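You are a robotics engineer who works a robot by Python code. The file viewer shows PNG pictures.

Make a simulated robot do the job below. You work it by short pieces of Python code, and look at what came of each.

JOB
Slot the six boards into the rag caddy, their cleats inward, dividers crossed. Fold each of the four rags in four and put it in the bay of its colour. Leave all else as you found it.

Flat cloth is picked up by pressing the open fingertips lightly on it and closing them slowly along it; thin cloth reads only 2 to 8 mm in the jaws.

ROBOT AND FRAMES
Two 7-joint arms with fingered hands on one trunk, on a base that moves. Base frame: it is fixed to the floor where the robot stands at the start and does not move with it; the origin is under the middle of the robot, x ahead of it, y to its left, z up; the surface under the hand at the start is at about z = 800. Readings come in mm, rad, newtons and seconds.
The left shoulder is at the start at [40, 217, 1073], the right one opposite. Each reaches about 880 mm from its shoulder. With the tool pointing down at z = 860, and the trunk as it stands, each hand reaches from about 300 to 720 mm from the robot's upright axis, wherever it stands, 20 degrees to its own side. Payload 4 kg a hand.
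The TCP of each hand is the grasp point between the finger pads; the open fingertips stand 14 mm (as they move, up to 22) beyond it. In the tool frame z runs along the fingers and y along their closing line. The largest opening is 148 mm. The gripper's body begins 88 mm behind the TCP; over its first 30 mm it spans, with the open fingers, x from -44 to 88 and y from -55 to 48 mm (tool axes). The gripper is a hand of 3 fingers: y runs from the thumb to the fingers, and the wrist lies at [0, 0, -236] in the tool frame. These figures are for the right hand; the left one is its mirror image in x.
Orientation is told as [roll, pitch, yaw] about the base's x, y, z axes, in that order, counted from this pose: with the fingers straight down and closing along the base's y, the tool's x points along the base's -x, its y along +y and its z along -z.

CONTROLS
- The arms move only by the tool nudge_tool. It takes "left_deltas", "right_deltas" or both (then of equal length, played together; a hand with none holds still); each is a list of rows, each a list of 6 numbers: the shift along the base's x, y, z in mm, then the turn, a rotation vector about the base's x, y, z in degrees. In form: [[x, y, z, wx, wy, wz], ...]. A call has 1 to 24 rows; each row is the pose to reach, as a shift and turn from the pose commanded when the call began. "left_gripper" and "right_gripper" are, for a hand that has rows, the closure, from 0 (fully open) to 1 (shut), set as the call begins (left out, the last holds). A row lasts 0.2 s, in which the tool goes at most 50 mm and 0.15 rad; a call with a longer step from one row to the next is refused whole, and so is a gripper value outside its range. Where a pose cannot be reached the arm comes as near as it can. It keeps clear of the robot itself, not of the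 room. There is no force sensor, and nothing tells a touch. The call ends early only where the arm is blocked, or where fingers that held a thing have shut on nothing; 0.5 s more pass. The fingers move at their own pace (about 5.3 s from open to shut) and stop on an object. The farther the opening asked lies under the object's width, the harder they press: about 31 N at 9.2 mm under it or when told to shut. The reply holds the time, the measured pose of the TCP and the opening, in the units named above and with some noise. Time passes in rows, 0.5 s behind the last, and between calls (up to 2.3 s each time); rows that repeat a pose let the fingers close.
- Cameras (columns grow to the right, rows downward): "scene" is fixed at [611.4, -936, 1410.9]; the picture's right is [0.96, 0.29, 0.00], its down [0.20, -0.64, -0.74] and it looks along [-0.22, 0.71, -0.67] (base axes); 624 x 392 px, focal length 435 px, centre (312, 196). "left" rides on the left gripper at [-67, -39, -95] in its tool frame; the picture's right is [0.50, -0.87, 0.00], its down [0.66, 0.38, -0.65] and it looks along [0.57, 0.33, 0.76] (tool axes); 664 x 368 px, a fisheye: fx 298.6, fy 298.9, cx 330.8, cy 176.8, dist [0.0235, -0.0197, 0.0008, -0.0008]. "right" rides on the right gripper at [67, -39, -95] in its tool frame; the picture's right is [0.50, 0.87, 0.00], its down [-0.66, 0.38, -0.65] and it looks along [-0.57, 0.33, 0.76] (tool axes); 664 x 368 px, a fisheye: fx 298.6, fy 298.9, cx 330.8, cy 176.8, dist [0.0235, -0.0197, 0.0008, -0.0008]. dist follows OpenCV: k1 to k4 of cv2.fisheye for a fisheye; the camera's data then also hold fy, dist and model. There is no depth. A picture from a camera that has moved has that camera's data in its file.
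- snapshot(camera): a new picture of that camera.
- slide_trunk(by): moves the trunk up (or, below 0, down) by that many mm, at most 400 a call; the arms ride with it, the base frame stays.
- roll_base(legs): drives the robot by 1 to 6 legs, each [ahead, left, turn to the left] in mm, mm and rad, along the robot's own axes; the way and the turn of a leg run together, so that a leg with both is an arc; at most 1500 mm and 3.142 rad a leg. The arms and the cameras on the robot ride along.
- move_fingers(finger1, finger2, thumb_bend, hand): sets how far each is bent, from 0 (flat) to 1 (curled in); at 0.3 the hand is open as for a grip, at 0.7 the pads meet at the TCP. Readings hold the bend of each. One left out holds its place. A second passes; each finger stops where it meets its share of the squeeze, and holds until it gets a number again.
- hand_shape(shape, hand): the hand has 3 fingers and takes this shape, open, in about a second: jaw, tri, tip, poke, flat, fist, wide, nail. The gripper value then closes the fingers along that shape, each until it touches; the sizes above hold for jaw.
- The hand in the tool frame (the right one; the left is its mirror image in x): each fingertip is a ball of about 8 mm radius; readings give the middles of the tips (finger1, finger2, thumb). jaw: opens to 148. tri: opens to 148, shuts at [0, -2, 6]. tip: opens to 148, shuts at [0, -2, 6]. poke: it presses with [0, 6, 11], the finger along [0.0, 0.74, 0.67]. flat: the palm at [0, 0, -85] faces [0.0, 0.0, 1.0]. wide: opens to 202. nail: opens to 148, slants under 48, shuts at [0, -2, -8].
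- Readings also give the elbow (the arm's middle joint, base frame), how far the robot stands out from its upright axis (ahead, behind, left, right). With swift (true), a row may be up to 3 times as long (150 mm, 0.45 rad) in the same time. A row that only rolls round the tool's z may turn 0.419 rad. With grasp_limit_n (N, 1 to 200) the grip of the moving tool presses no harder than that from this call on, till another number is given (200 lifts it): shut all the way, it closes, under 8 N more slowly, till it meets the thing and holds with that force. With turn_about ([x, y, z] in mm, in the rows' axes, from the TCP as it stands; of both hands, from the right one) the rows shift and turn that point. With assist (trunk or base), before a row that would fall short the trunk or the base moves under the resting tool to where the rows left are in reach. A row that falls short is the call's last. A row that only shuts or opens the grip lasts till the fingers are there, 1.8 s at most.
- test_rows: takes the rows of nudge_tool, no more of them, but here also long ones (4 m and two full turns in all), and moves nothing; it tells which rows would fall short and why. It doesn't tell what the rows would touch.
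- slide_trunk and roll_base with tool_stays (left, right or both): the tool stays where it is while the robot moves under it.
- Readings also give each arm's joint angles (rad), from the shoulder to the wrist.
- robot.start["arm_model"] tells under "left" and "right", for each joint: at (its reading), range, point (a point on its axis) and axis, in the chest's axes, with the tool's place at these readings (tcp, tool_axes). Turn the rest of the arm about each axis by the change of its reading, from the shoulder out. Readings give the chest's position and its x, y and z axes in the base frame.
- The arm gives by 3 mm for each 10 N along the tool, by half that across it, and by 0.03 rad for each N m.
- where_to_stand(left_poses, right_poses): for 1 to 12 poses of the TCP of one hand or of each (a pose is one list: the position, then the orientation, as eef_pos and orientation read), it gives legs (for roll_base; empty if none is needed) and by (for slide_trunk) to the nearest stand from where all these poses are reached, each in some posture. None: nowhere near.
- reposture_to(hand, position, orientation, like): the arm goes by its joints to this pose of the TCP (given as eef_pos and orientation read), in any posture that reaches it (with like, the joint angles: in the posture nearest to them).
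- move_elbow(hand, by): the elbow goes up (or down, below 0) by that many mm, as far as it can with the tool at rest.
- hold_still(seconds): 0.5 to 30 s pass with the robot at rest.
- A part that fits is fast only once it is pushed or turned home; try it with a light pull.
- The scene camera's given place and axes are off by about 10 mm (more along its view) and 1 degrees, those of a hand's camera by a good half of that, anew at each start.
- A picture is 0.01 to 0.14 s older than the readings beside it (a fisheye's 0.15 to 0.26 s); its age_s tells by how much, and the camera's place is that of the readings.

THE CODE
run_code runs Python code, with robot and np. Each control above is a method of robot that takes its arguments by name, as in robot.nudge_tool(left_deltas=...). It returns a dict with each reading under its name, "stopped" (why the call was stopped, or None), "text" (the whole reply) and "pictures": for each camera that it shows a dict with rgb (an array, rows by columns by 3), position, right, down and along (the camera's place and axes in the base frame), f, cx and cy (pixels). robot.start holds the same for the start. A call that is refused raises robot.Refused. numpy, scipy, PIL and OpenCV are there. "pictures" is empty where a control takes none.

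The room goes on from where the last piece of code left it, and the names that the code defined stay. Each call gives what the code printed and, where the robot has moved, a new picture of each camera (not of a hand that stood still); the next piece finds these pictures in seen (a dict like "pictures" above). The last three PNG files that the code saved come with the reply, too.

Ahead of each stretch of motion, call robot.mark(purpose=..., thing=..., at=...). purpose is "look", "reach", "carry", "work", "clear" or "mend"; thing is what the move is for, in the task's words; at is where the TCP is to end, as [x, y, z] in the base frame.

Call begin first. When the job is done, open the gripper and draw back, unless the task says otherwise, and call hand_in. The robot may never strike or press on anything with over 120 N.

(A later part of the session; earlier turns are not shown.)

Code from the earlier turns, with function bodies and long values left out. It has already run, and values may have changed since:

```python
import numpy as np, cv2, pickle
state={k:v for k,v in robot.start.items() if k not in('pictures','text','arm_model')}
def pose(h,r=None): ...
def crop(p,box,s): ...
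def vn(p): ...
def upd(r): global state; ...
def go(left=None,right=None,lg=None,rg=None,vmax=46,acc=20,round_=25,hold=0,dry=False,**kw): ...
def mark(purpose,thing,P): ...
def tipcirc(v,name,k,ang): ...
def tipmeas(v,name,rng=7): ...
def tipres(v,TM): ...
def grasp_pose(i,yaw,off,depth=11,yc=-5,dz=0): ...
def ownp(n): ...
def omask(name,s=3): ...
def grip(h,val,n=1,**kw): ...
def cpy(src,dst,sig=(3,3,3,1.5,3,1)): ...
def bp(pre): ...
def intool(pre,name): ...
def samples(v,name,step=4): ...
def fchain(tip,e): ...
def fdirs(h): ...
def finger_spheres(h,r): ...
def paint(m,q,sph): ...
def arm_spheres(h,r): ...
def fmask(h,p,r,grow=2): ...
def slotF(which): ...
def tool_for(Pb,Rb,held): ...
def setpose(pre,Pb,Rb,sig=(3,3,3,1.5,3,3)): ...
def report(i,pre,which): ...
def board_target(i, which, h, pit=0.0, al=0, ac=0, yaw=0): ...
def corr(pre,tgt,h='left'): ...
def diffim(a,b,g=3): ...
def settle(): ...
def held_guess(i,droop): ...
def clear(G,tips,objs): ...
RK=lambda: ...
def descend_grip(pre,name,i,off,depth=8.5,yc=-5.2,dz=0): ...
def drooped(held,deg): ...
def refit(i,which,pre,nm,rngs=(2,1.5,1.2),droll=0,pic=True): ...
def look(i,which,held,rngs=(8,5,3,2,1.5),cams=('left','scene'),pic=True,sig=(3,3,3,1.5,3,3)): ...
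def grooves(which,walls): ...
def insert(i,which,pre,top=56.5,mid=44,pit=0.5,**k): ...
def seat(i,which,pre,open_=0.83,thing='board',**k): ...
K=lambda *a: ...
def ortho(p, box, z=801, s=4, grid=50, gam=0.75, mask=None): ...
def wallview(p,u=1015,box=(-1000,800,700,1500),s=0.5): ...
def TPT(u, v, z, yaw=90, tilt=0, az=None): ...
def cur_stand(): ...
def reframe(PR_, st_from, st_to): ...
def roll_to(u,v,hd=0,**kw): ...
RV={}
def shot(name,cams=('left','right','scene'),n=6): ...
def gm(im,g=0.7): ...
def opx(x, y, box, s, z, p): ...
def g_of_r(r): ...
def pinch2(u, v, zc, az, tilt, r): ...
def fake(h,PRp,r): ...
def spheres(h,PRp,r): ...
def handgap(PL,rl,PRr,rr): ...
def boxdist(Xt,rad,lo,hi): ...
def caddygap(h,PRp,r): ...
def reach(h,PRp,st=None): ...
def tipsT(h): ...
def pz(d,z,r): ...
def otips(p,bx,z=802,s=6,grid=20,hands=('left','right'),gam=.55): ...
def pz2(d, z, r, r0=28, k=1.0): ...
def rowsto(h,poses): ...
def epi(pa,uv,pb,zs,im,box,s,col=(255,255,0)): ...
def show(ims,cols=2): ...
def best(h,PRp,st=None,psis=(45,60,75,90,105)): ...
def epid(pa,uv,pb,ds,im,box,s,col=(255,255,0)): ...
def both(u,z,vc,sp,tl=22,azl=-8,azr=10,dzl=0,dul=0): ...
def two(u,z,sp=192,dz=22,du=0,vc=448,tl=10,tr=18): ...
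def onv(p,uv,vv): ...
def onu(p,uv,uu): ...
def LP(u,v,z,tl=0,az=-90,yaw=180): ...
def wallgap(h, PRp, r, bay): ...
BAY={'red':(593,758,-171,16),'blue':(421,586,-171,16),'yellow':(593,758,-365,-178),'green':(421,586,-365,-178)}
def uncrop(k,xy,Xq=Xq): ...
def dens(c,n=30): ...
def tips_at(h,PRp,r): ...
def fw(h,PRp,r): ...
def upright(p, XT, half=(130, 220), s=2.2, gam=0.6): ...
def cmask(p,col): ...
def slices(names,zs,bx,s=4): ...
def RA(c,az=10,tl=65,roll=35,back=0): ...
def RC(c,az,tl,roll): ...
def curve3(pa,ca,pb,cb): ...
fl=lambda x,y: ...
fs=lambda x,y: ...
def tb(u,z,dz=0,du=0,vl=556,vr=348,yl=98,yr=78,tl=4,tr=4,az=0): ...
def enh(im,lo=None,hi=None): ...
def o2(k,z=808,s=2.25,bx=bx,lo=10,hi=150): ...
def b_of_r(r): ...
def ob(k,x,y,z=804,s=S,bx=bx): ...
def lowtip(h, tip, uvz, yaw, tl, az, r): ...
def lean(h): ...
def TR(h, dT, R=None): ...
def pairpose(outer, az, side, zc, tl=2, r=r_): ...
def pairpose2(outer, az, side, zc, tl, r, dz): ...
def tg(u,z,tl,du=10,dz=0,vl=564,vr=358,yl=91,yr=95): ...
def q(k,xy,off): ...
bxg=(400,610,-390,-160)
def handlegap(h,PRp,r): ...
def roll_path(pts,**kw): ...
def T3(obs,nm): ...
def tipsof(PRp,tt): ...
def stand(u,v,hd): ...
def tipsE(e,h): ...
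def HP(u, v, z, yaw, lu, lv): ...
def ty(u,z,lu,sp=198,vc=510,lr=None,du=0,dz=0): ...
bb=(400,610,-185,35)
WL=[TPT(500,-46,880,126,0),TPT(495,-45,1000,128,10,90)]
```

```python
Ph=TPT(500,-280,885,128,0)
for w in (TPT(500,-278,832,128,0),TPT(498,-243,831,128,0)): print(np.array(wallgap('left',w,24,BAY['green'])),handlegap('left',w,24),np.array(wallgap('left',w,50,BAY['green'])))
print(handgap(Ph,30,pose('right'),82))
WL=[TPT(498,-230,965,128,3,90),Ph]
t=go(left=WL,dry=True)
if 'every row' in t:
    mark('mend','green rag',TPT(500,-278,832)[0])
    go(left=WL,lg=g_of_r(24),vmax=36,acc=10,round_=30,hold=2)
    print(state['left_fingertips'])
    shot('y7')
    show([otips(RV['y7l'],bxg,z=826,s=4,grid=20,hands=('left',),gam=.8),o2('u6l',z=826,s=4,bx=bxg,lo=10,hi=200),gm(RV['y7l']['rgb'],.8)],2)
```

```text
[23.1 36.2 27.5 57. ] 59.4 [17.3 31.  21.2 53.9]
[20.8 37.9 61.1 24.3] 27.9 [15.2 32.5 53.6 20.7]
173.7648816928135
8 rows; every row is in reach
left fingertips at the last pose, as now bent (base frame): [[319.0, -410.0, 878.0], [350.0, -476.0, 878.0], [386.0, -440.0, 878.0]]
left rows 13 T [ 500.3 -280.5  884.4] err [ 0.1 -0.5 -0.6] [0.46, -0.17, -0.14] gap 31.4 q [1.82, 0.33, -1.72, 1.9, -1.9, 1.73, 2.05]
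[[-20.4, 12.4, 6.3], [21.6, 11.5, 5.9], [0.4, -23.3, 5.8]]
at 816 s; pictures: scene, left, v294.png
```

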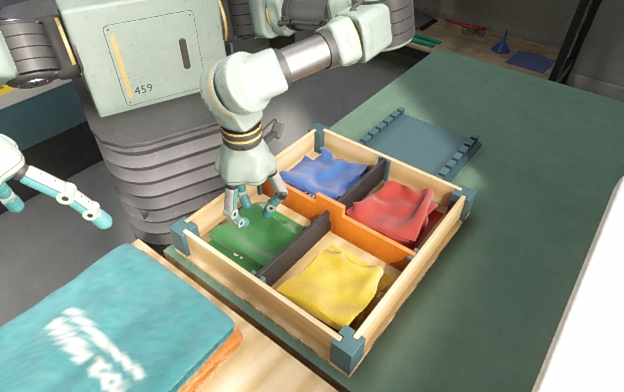

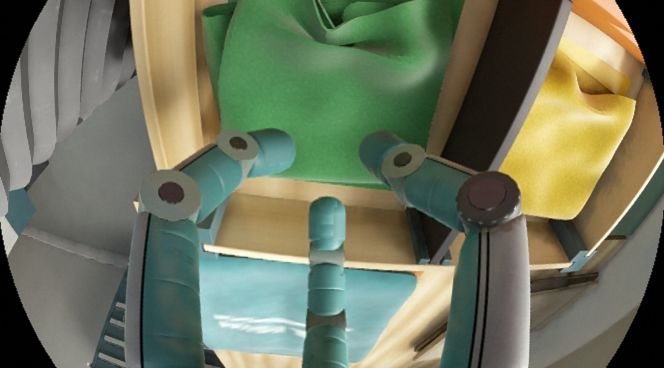

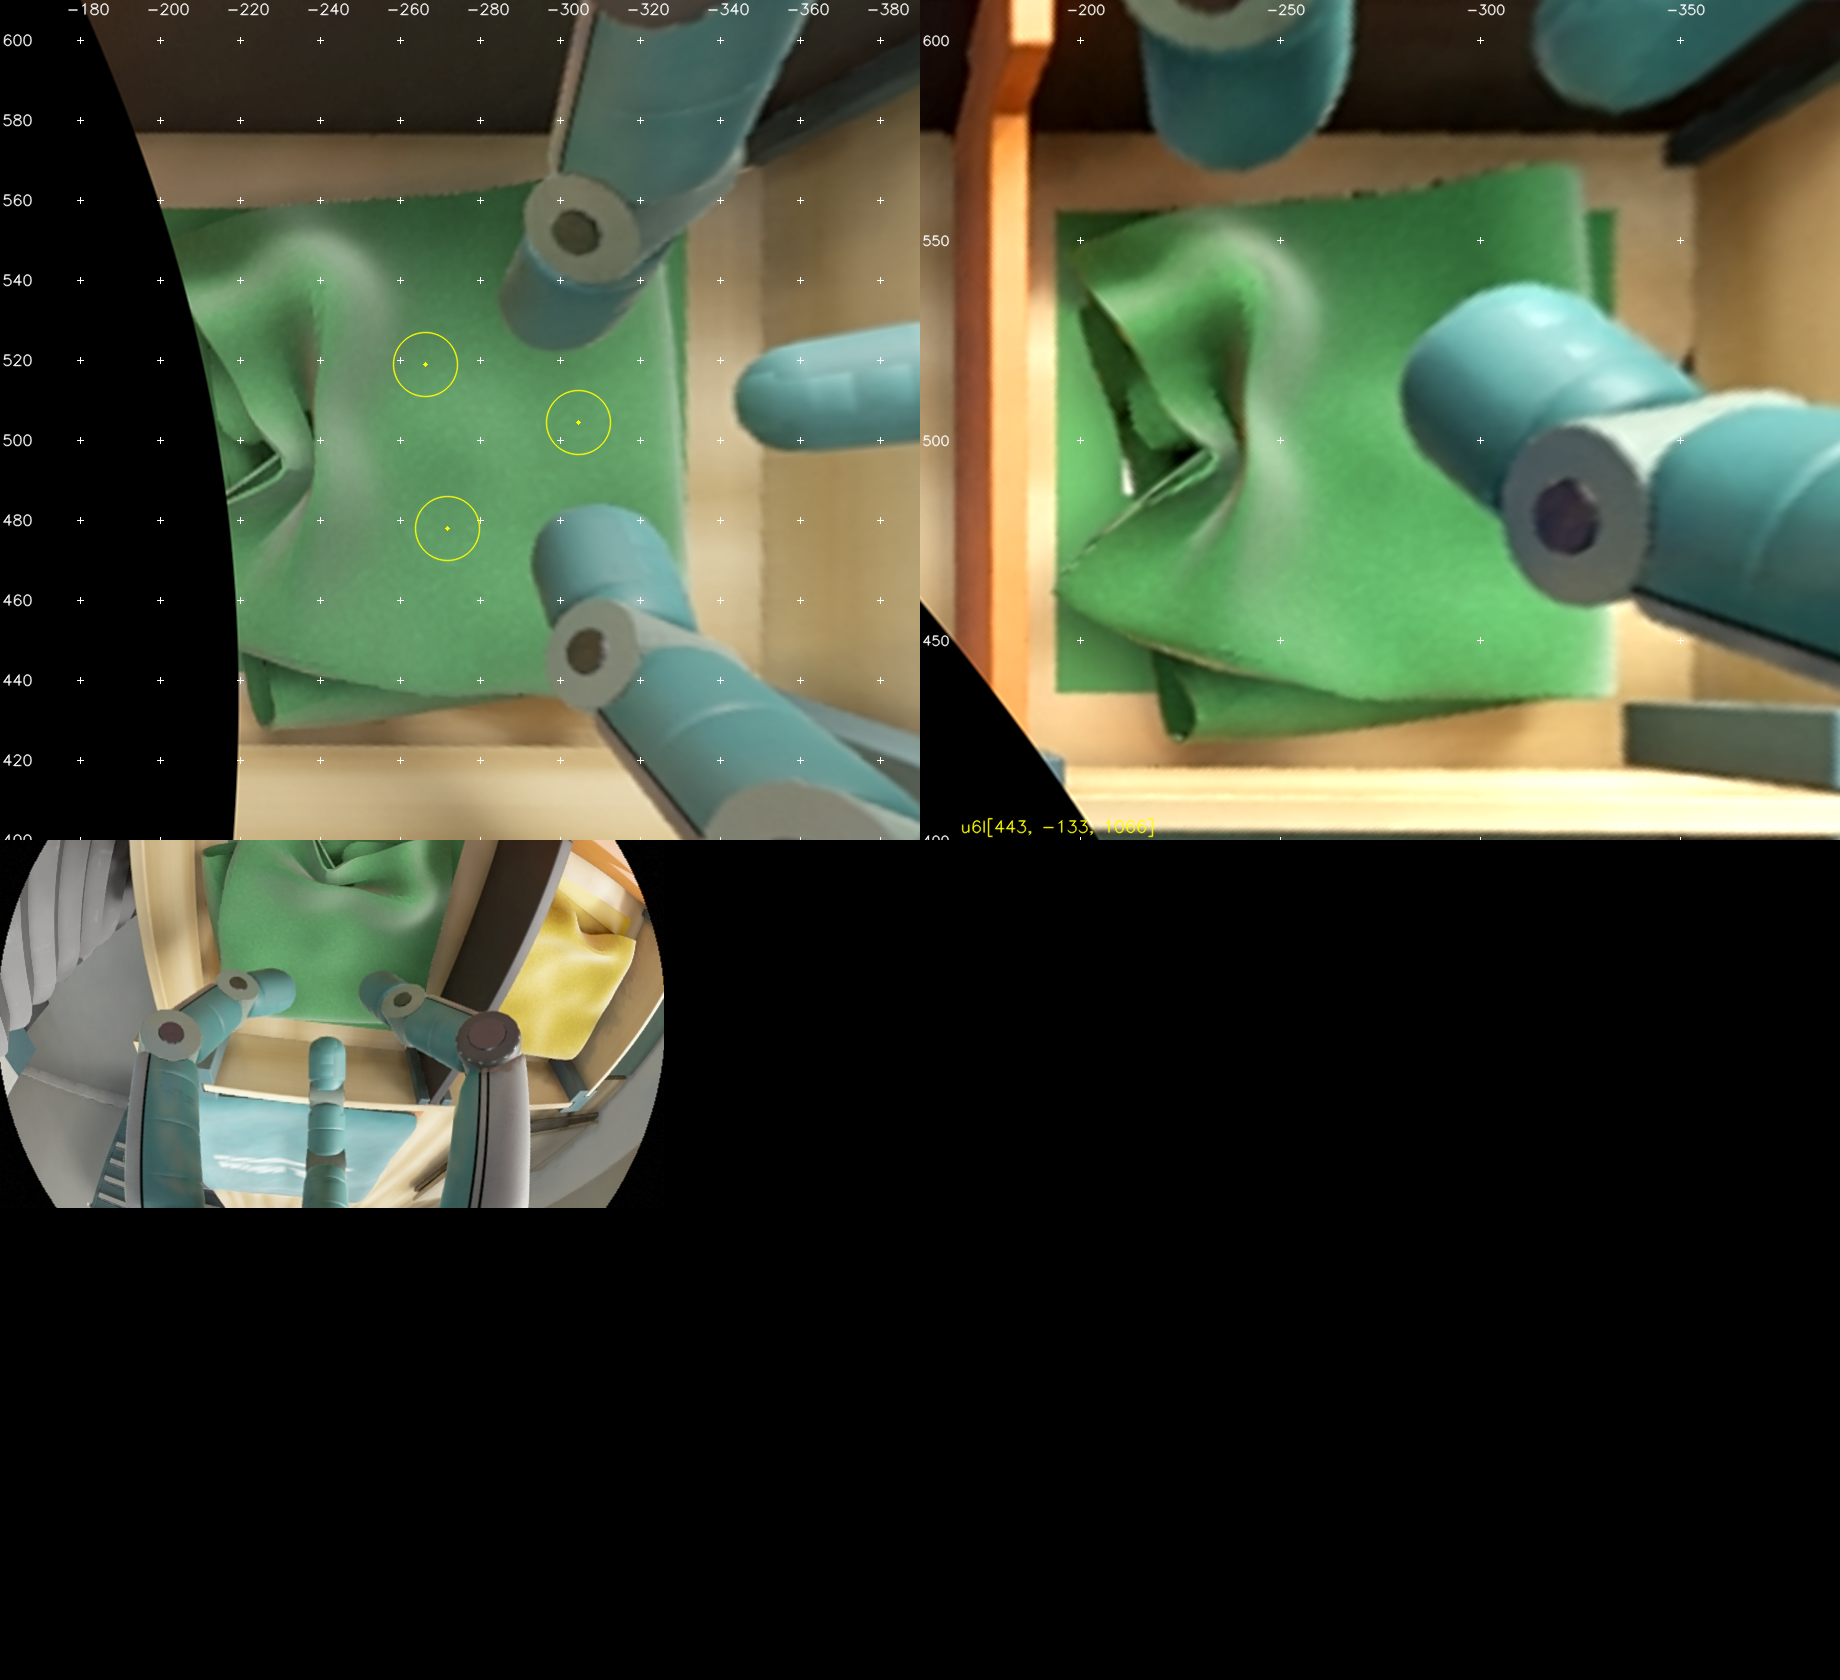

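```python
Ps=TPT(499,-238,825.6,122,0); Pm=TPT(499,-240,850,123,0)
print(tips_at('left',Ps,24),np.array(wallgap('left',Ps,36,BAY['green'])),handlegap('left',Ps,36),np.array(wallgap('left',Ps,48,BAY['green'])))
mark('mend','green rag',Ps[0])
go(left=[Pm,Ps],vmax=16,acc=7,round_=8,hold=2)
print(tipsT('left'))
shot('y8',('left','scene'))
show([otips(RV['y8l'],bxg,z=818,s=4,grid=20,hands=('left',),gam=.8),crop(RV['y8s'],(200,170,320,270),7.6)],2)
```

```text
[[ 477.8 -226.7  819.6]
 [ 499.8 -262.   819.6]
 [ 519.4 -225.3  819.6]] [19.2 29.8 61.1 20.4] 22.0 [16.4 26.9 57.5 18.9]
left rows 9 T [ 499.1 -238.1  827.7] err [ 0.1 -0.1  2.1] [0.19, -0.08, 0.25] gap 31.9 q [1.72, 0.44, -1.79, 2.04, -2.01, 1.64, 2.03]
[[ 479.1 -227.3  821.6]
 [ 499.7 -261.9  821.7]
 [ 519.  -226.   821.9]]
at 817 s; pictures: scene, left, v295.png
```

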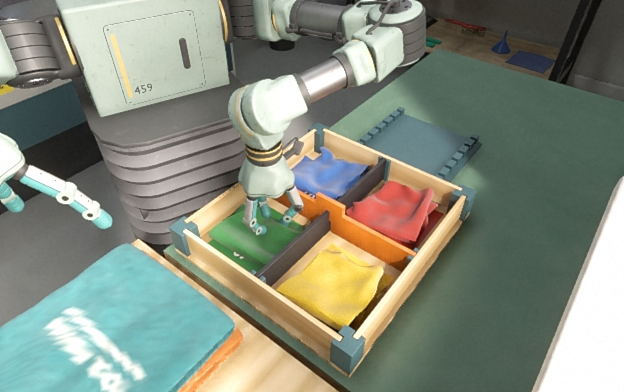

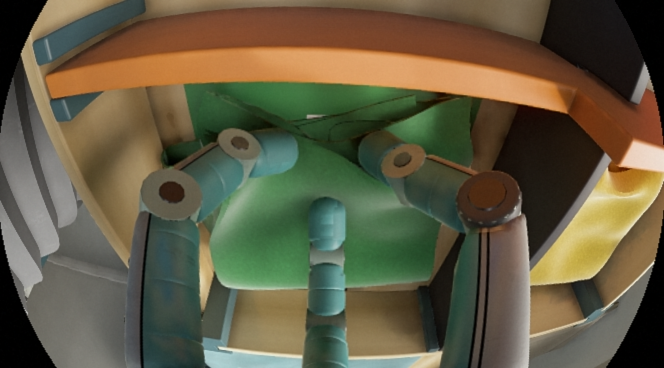

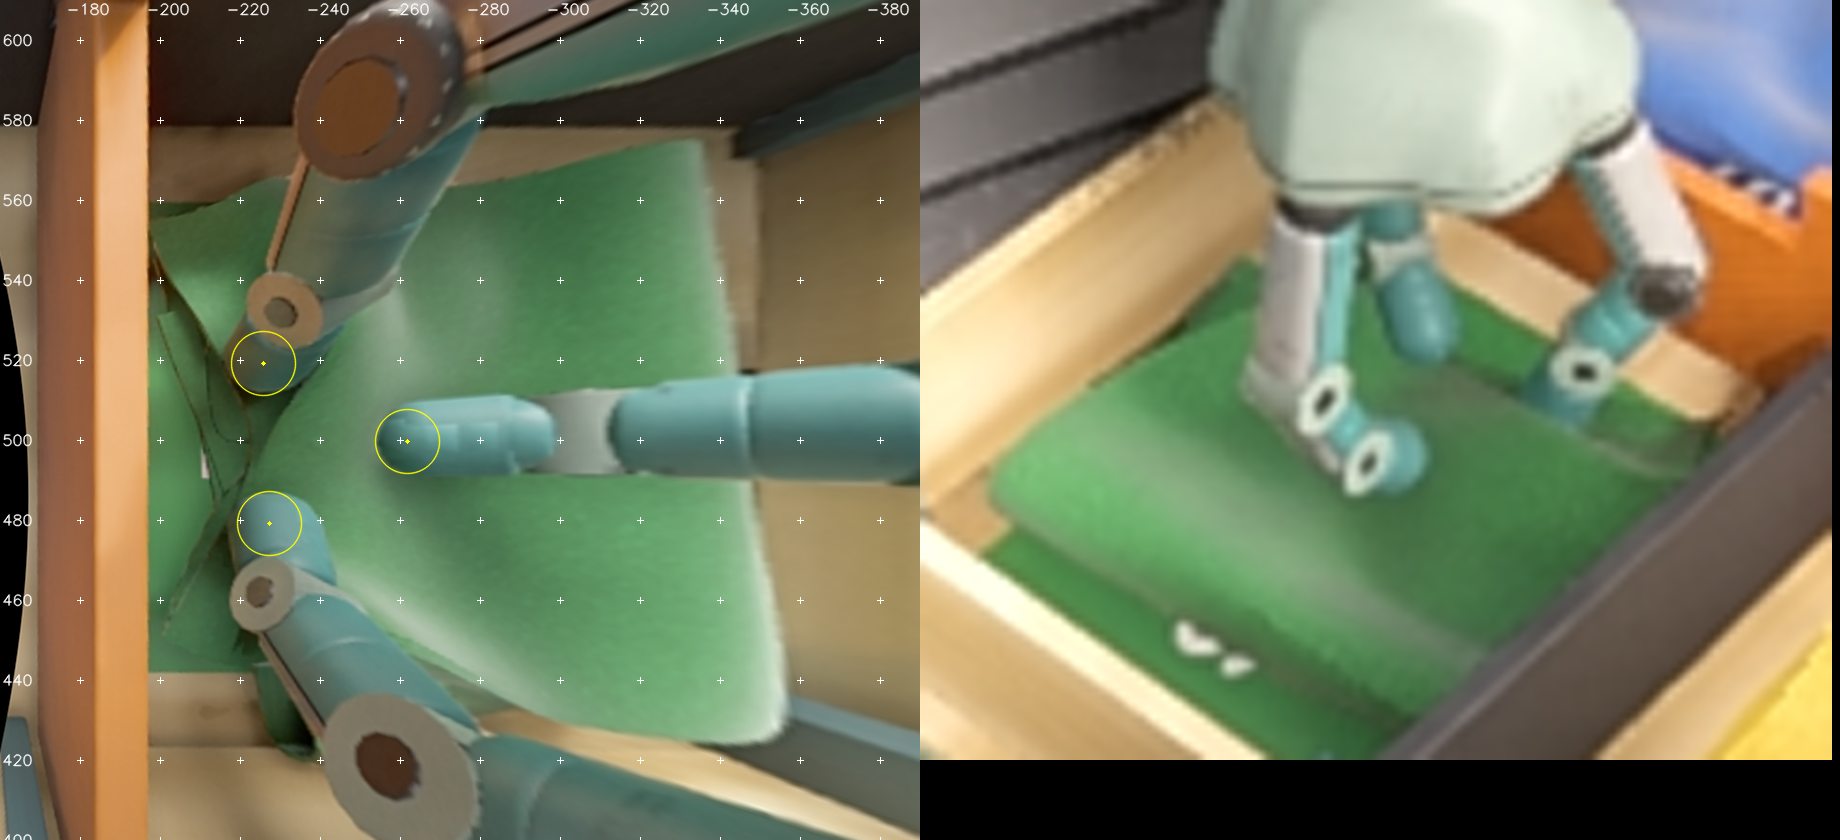

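```python
upd(robot.move_fingers(finger1=float(b_of_r(45)),thumb_bend=float(b_of_r(38)),hand='left'))
print(tipsT('left'),state['left_fingertips'])
shot('y9',('left','scene'))
show([otips(RV['y9l'],bxg,z=818,s=4,grid=20,hands=('left',),gam=.8),crop(RV['y9s'],(200,170,320,270),7.6),enh(crop(RV['y9l'],(130,60,530,300),2.3),10,190)],2)
```

```text
[[ 463.9 -220.3  821.5]
 [ 500.  -262.7  820.5]
 [ 533.3 -217.9  820.7]] [[-34.6, 20.1, 5.1], [20.5, 12.2, 5.9], [0.4, -39.8, 5.8]]
at 818 s; pictures: scene, left, v296.png
```

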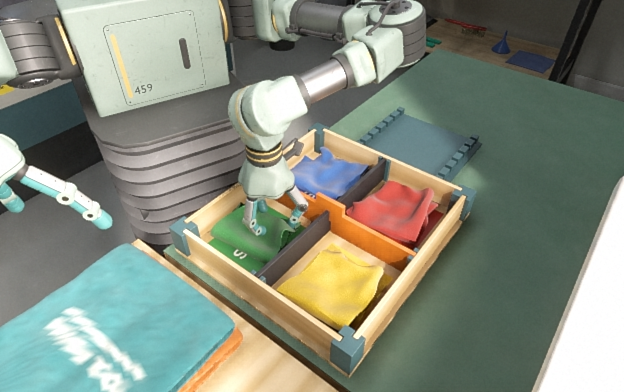

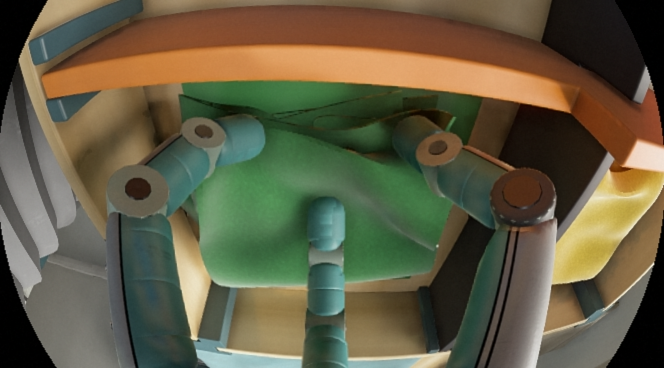

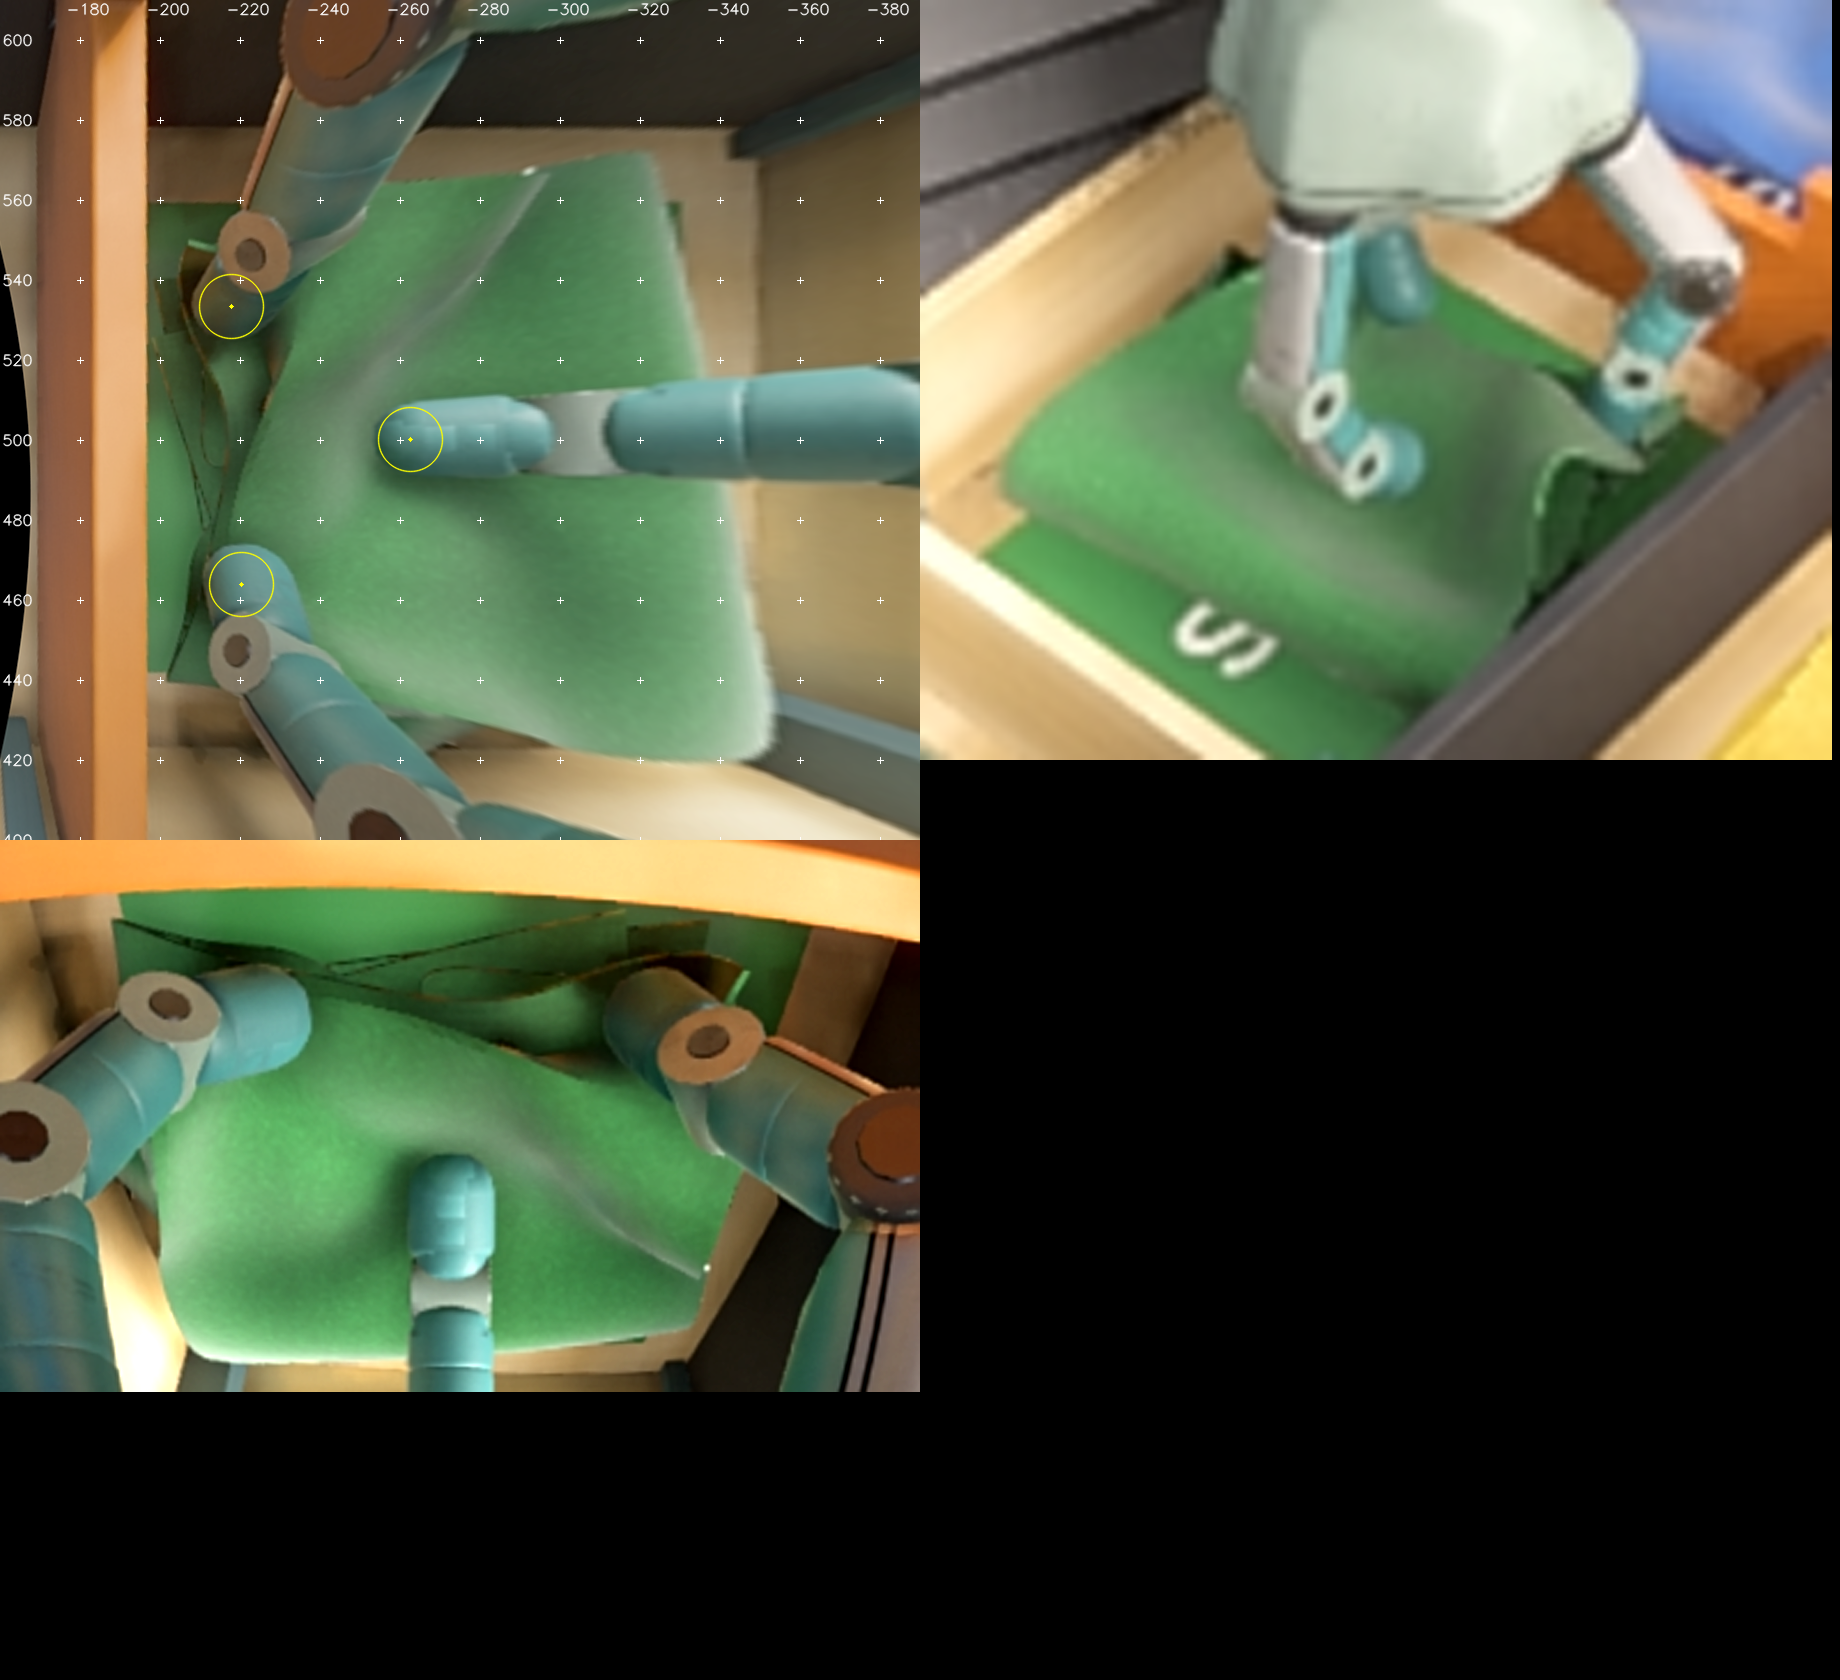

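```python
WL=[TPT(499,-240,880,122,0),TPT(497,-245,965,126,8,90)]
mark('clear','green rag',WL[-1][0])
go(left=WL,vmax=26,acc=8,round_=15,hold=3)
shot('z0',n=10)
show([o2('z0l',z=822,s=4,bx=bxg,lo=10,hi=200),crop(RV['z0s'],(200,180,320,280),7.6),crop(RV['z0r'],(360,135,490,230),7),enh(crop(RV['z0l'],(200,0,460,200),3.5),10,200)],2)
```

```text
left rows 11 T [ 496.4 -244.6  964.2] err [-0.4  0.6 -0.8] [-0.14, -0.13, -0.31] gap 57.8 q [2.01, 0.33, -1.72, 1.87, -1.77, 1.94, 1.84]
at 821 s; pictures: scene, left, v297.png
```

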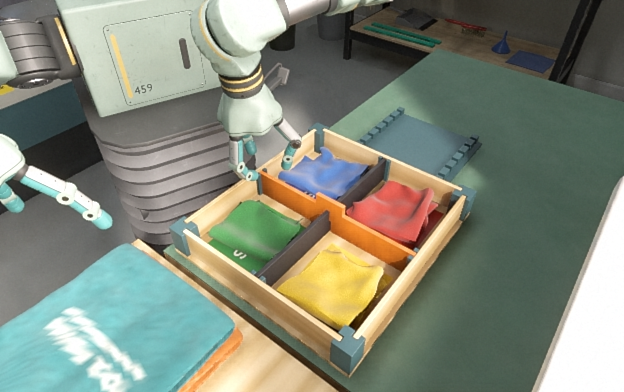

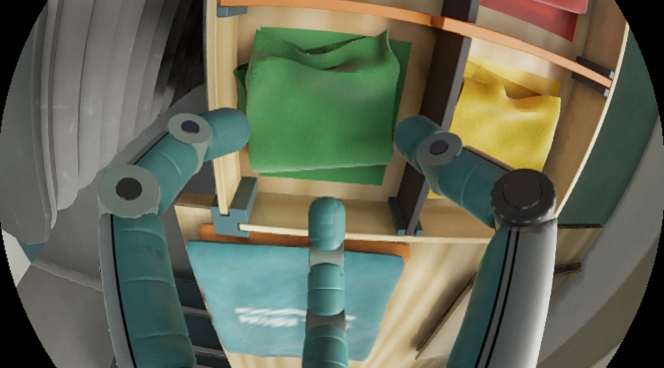

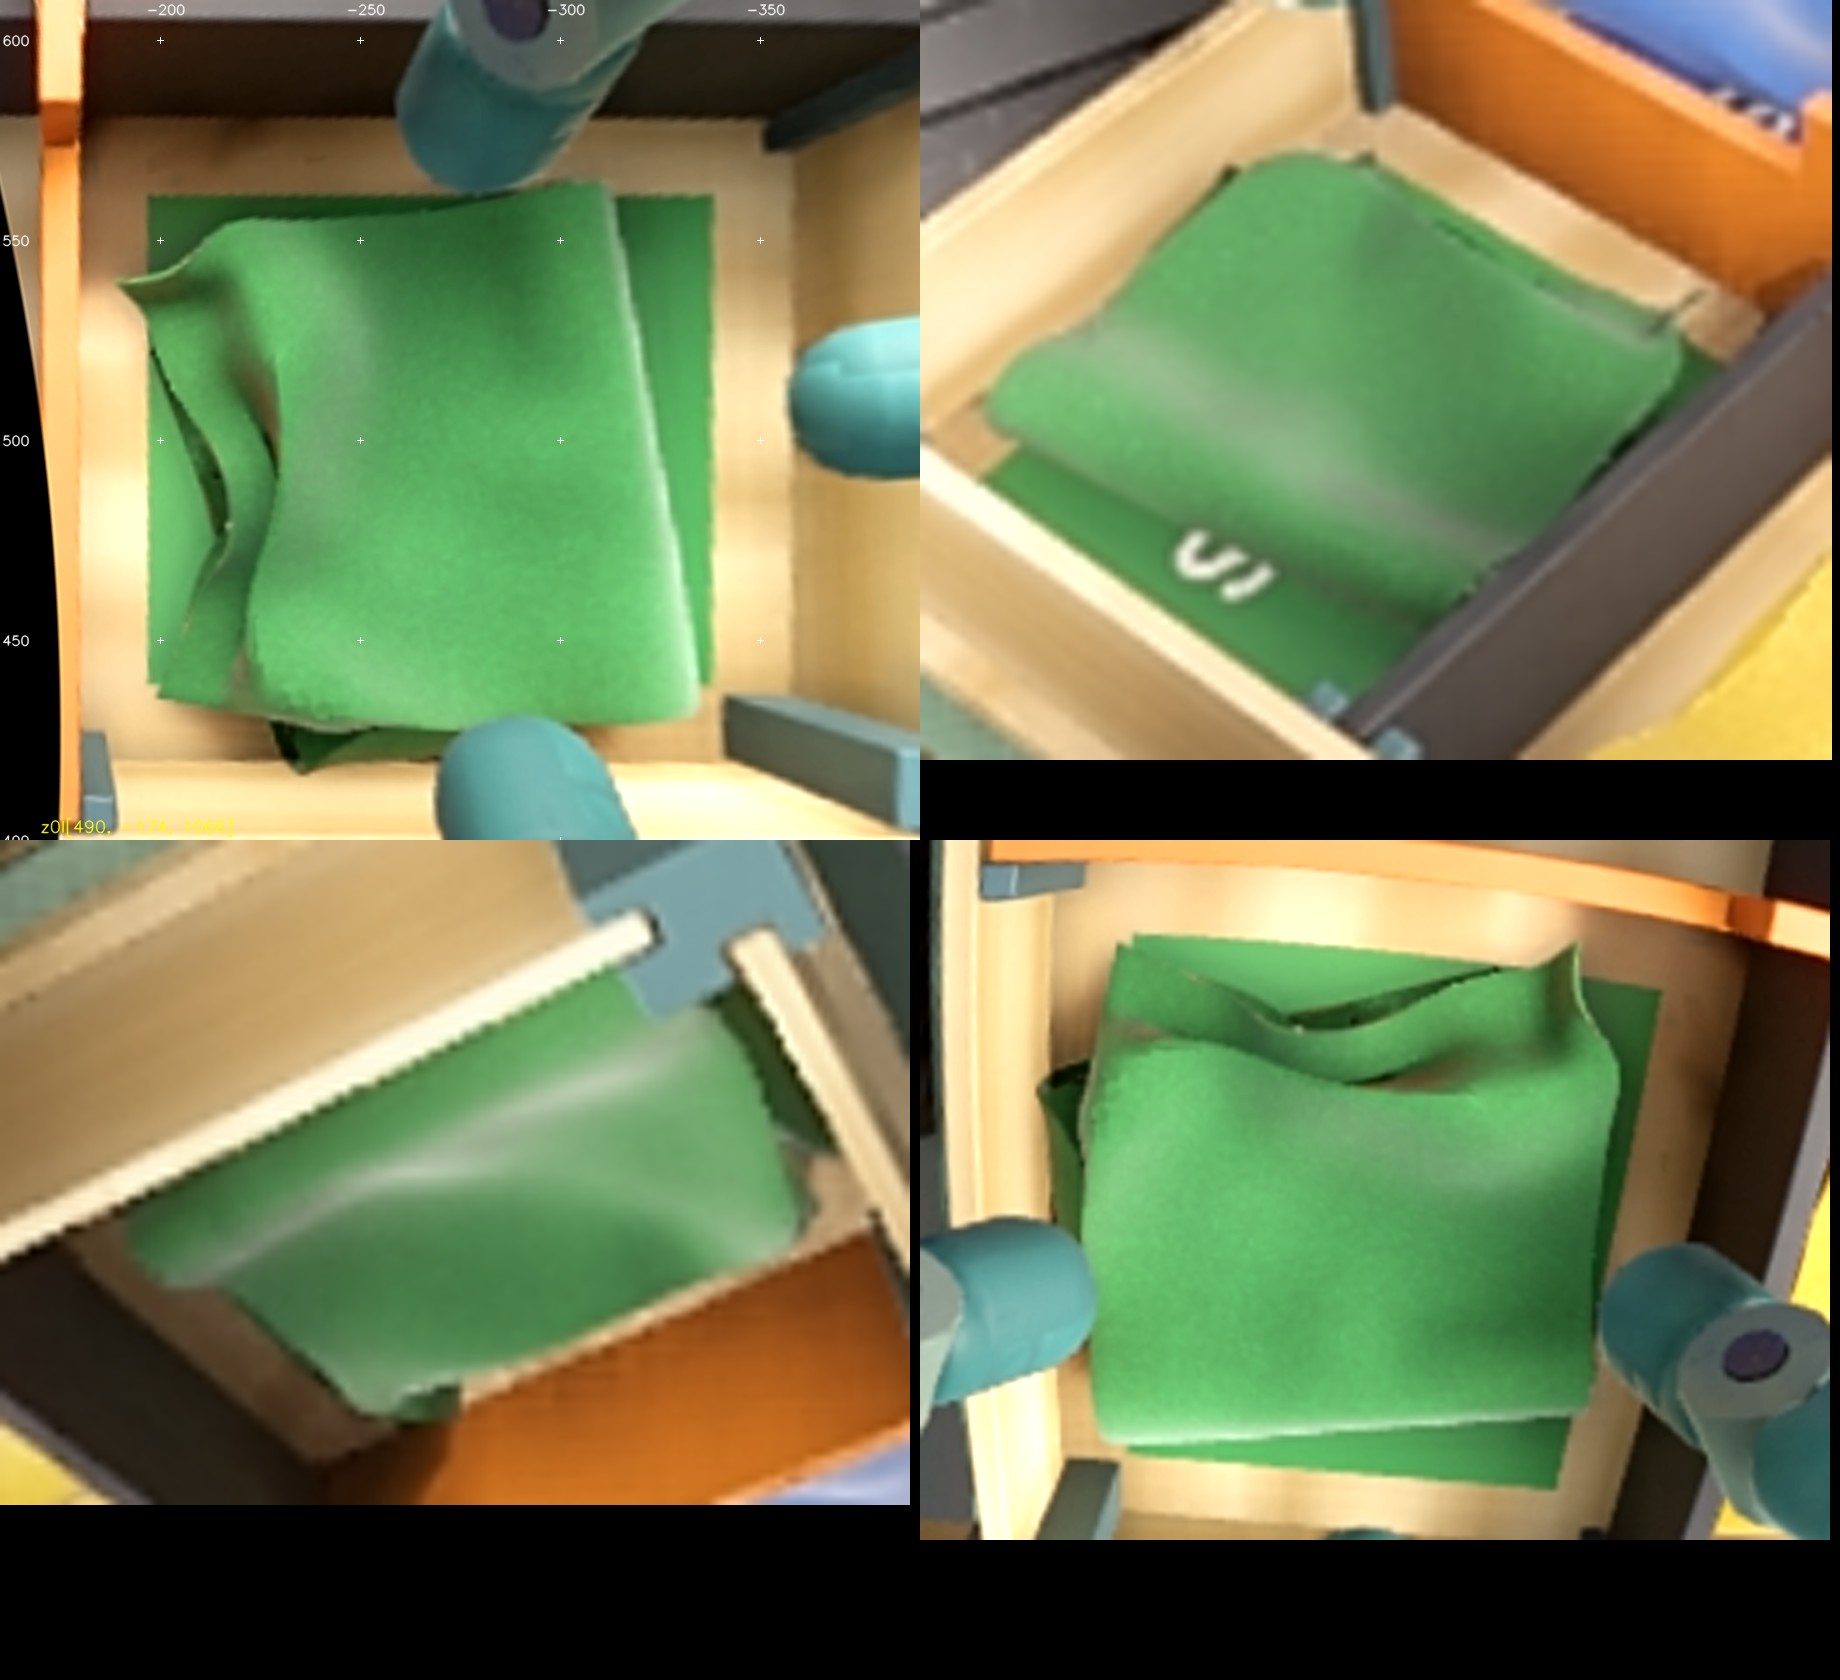

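```python
PLb=TPT(470,-90,1080,135,10,20)
t=go(left=[PLb],dry=True)
if 'every row' in t:
    mark('clear','rag caddy',PLb[0])
    go(left=[PLb],lg=0,vmax=24,acc=8,hold=4)
    print(state['left_finger_gap'],state['right_finger_gap'])
    shot('z1',n=10)
    d=np.abs(RV['z1s']['rgb'].astype(int)-RV['a0s']['rgb'].astype(int)).sum(2).clip(0,255).astype(np.uint8)
    show([o2('z1l',z=822,s=2.0,bx=(380,800,-410,60),lo=10,hi=235),crop(RV['z1s'],(150,90,500,385),2.65),crop(RV['a0s'],(150,90,500,385),2.65),cv2.resize(np.dstack([d]*3)[90:385,150:500],None,fx=2.65,fy=2.65)],2)
```

```text
6 rows; every row is in reach
left fingertips at the last pose, as now bent (base frame): [[368.0, -233.0, 1068.0], [400.0, -283.0, 1074.0], [439.0, -245.0, 1080.0]]
left rows 15 T [ 470.3  -89.3 1079.8] err [ 0.5  0.6 -0.2] [-0.05, 0.19, -0.12] gap 146.9 q [2.36, 0.75, -1.61, 2.2, -1.7, 2.15, 1.86]
146.9 148.1
at 824 s; pictures: scene, left, v298.png
```

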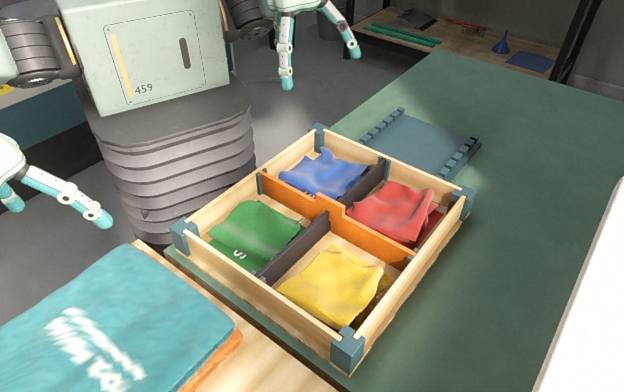

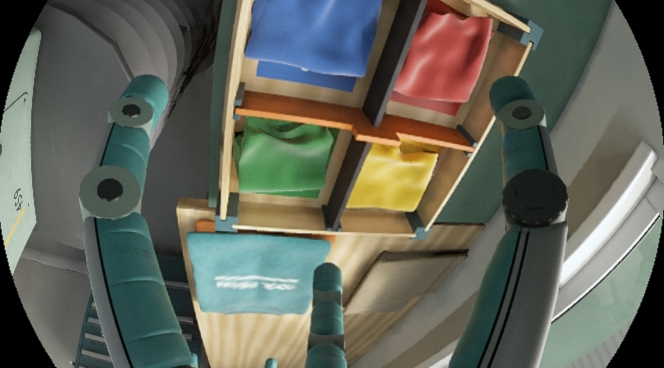

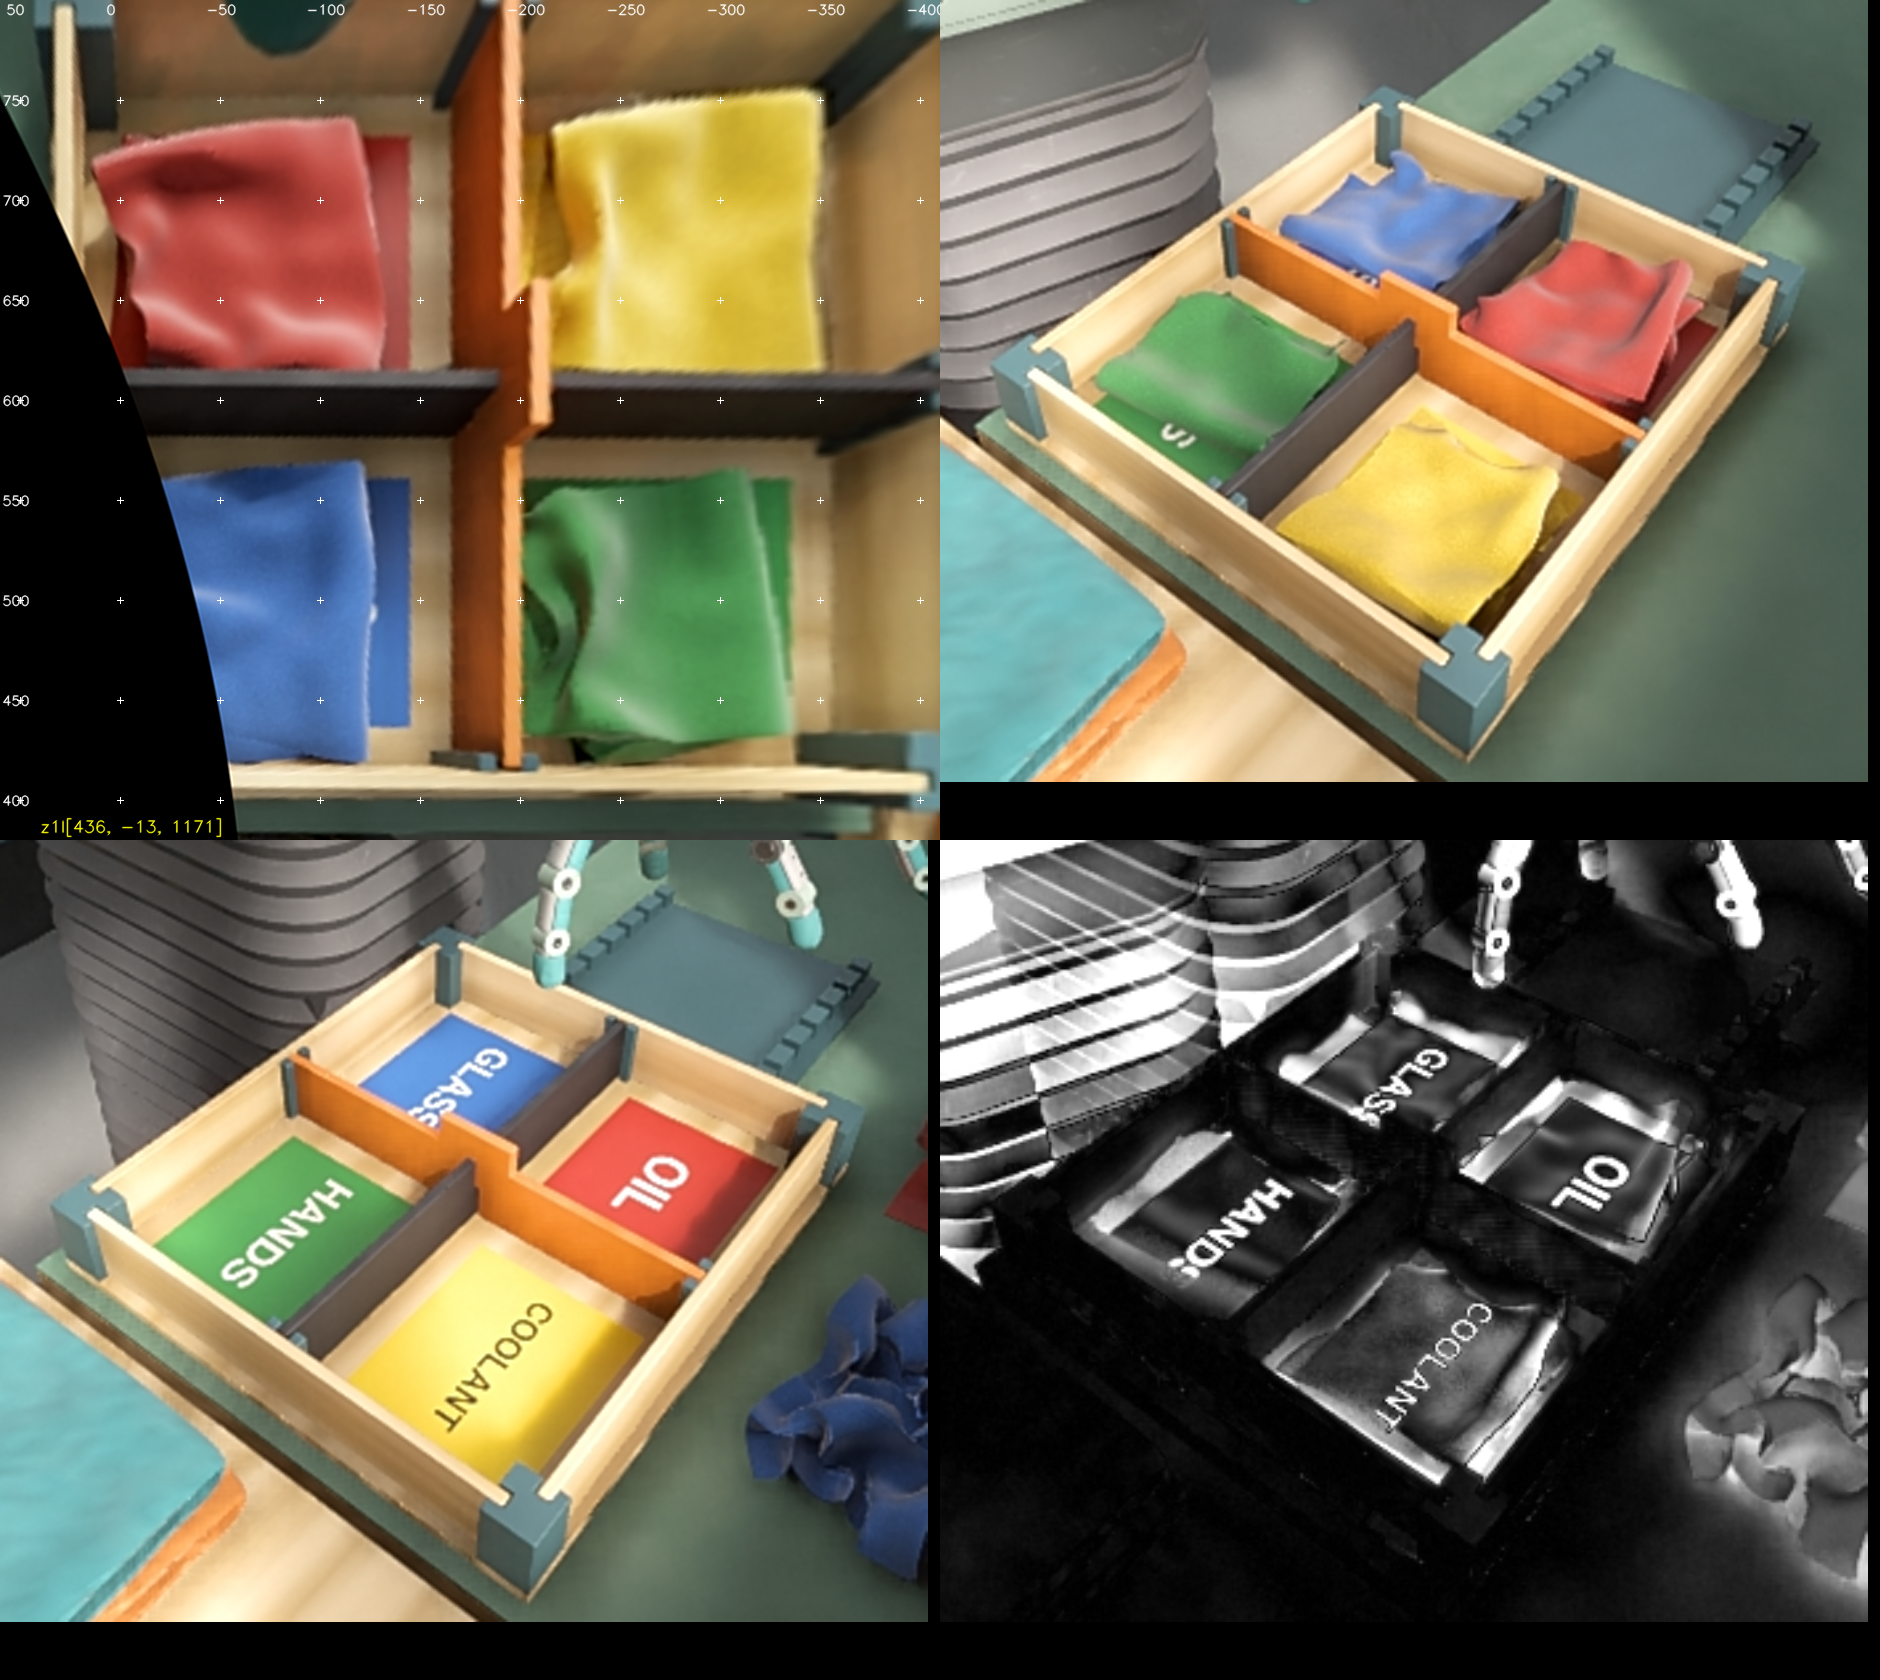

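Request:
hand_in()

```text
Handed in.
```

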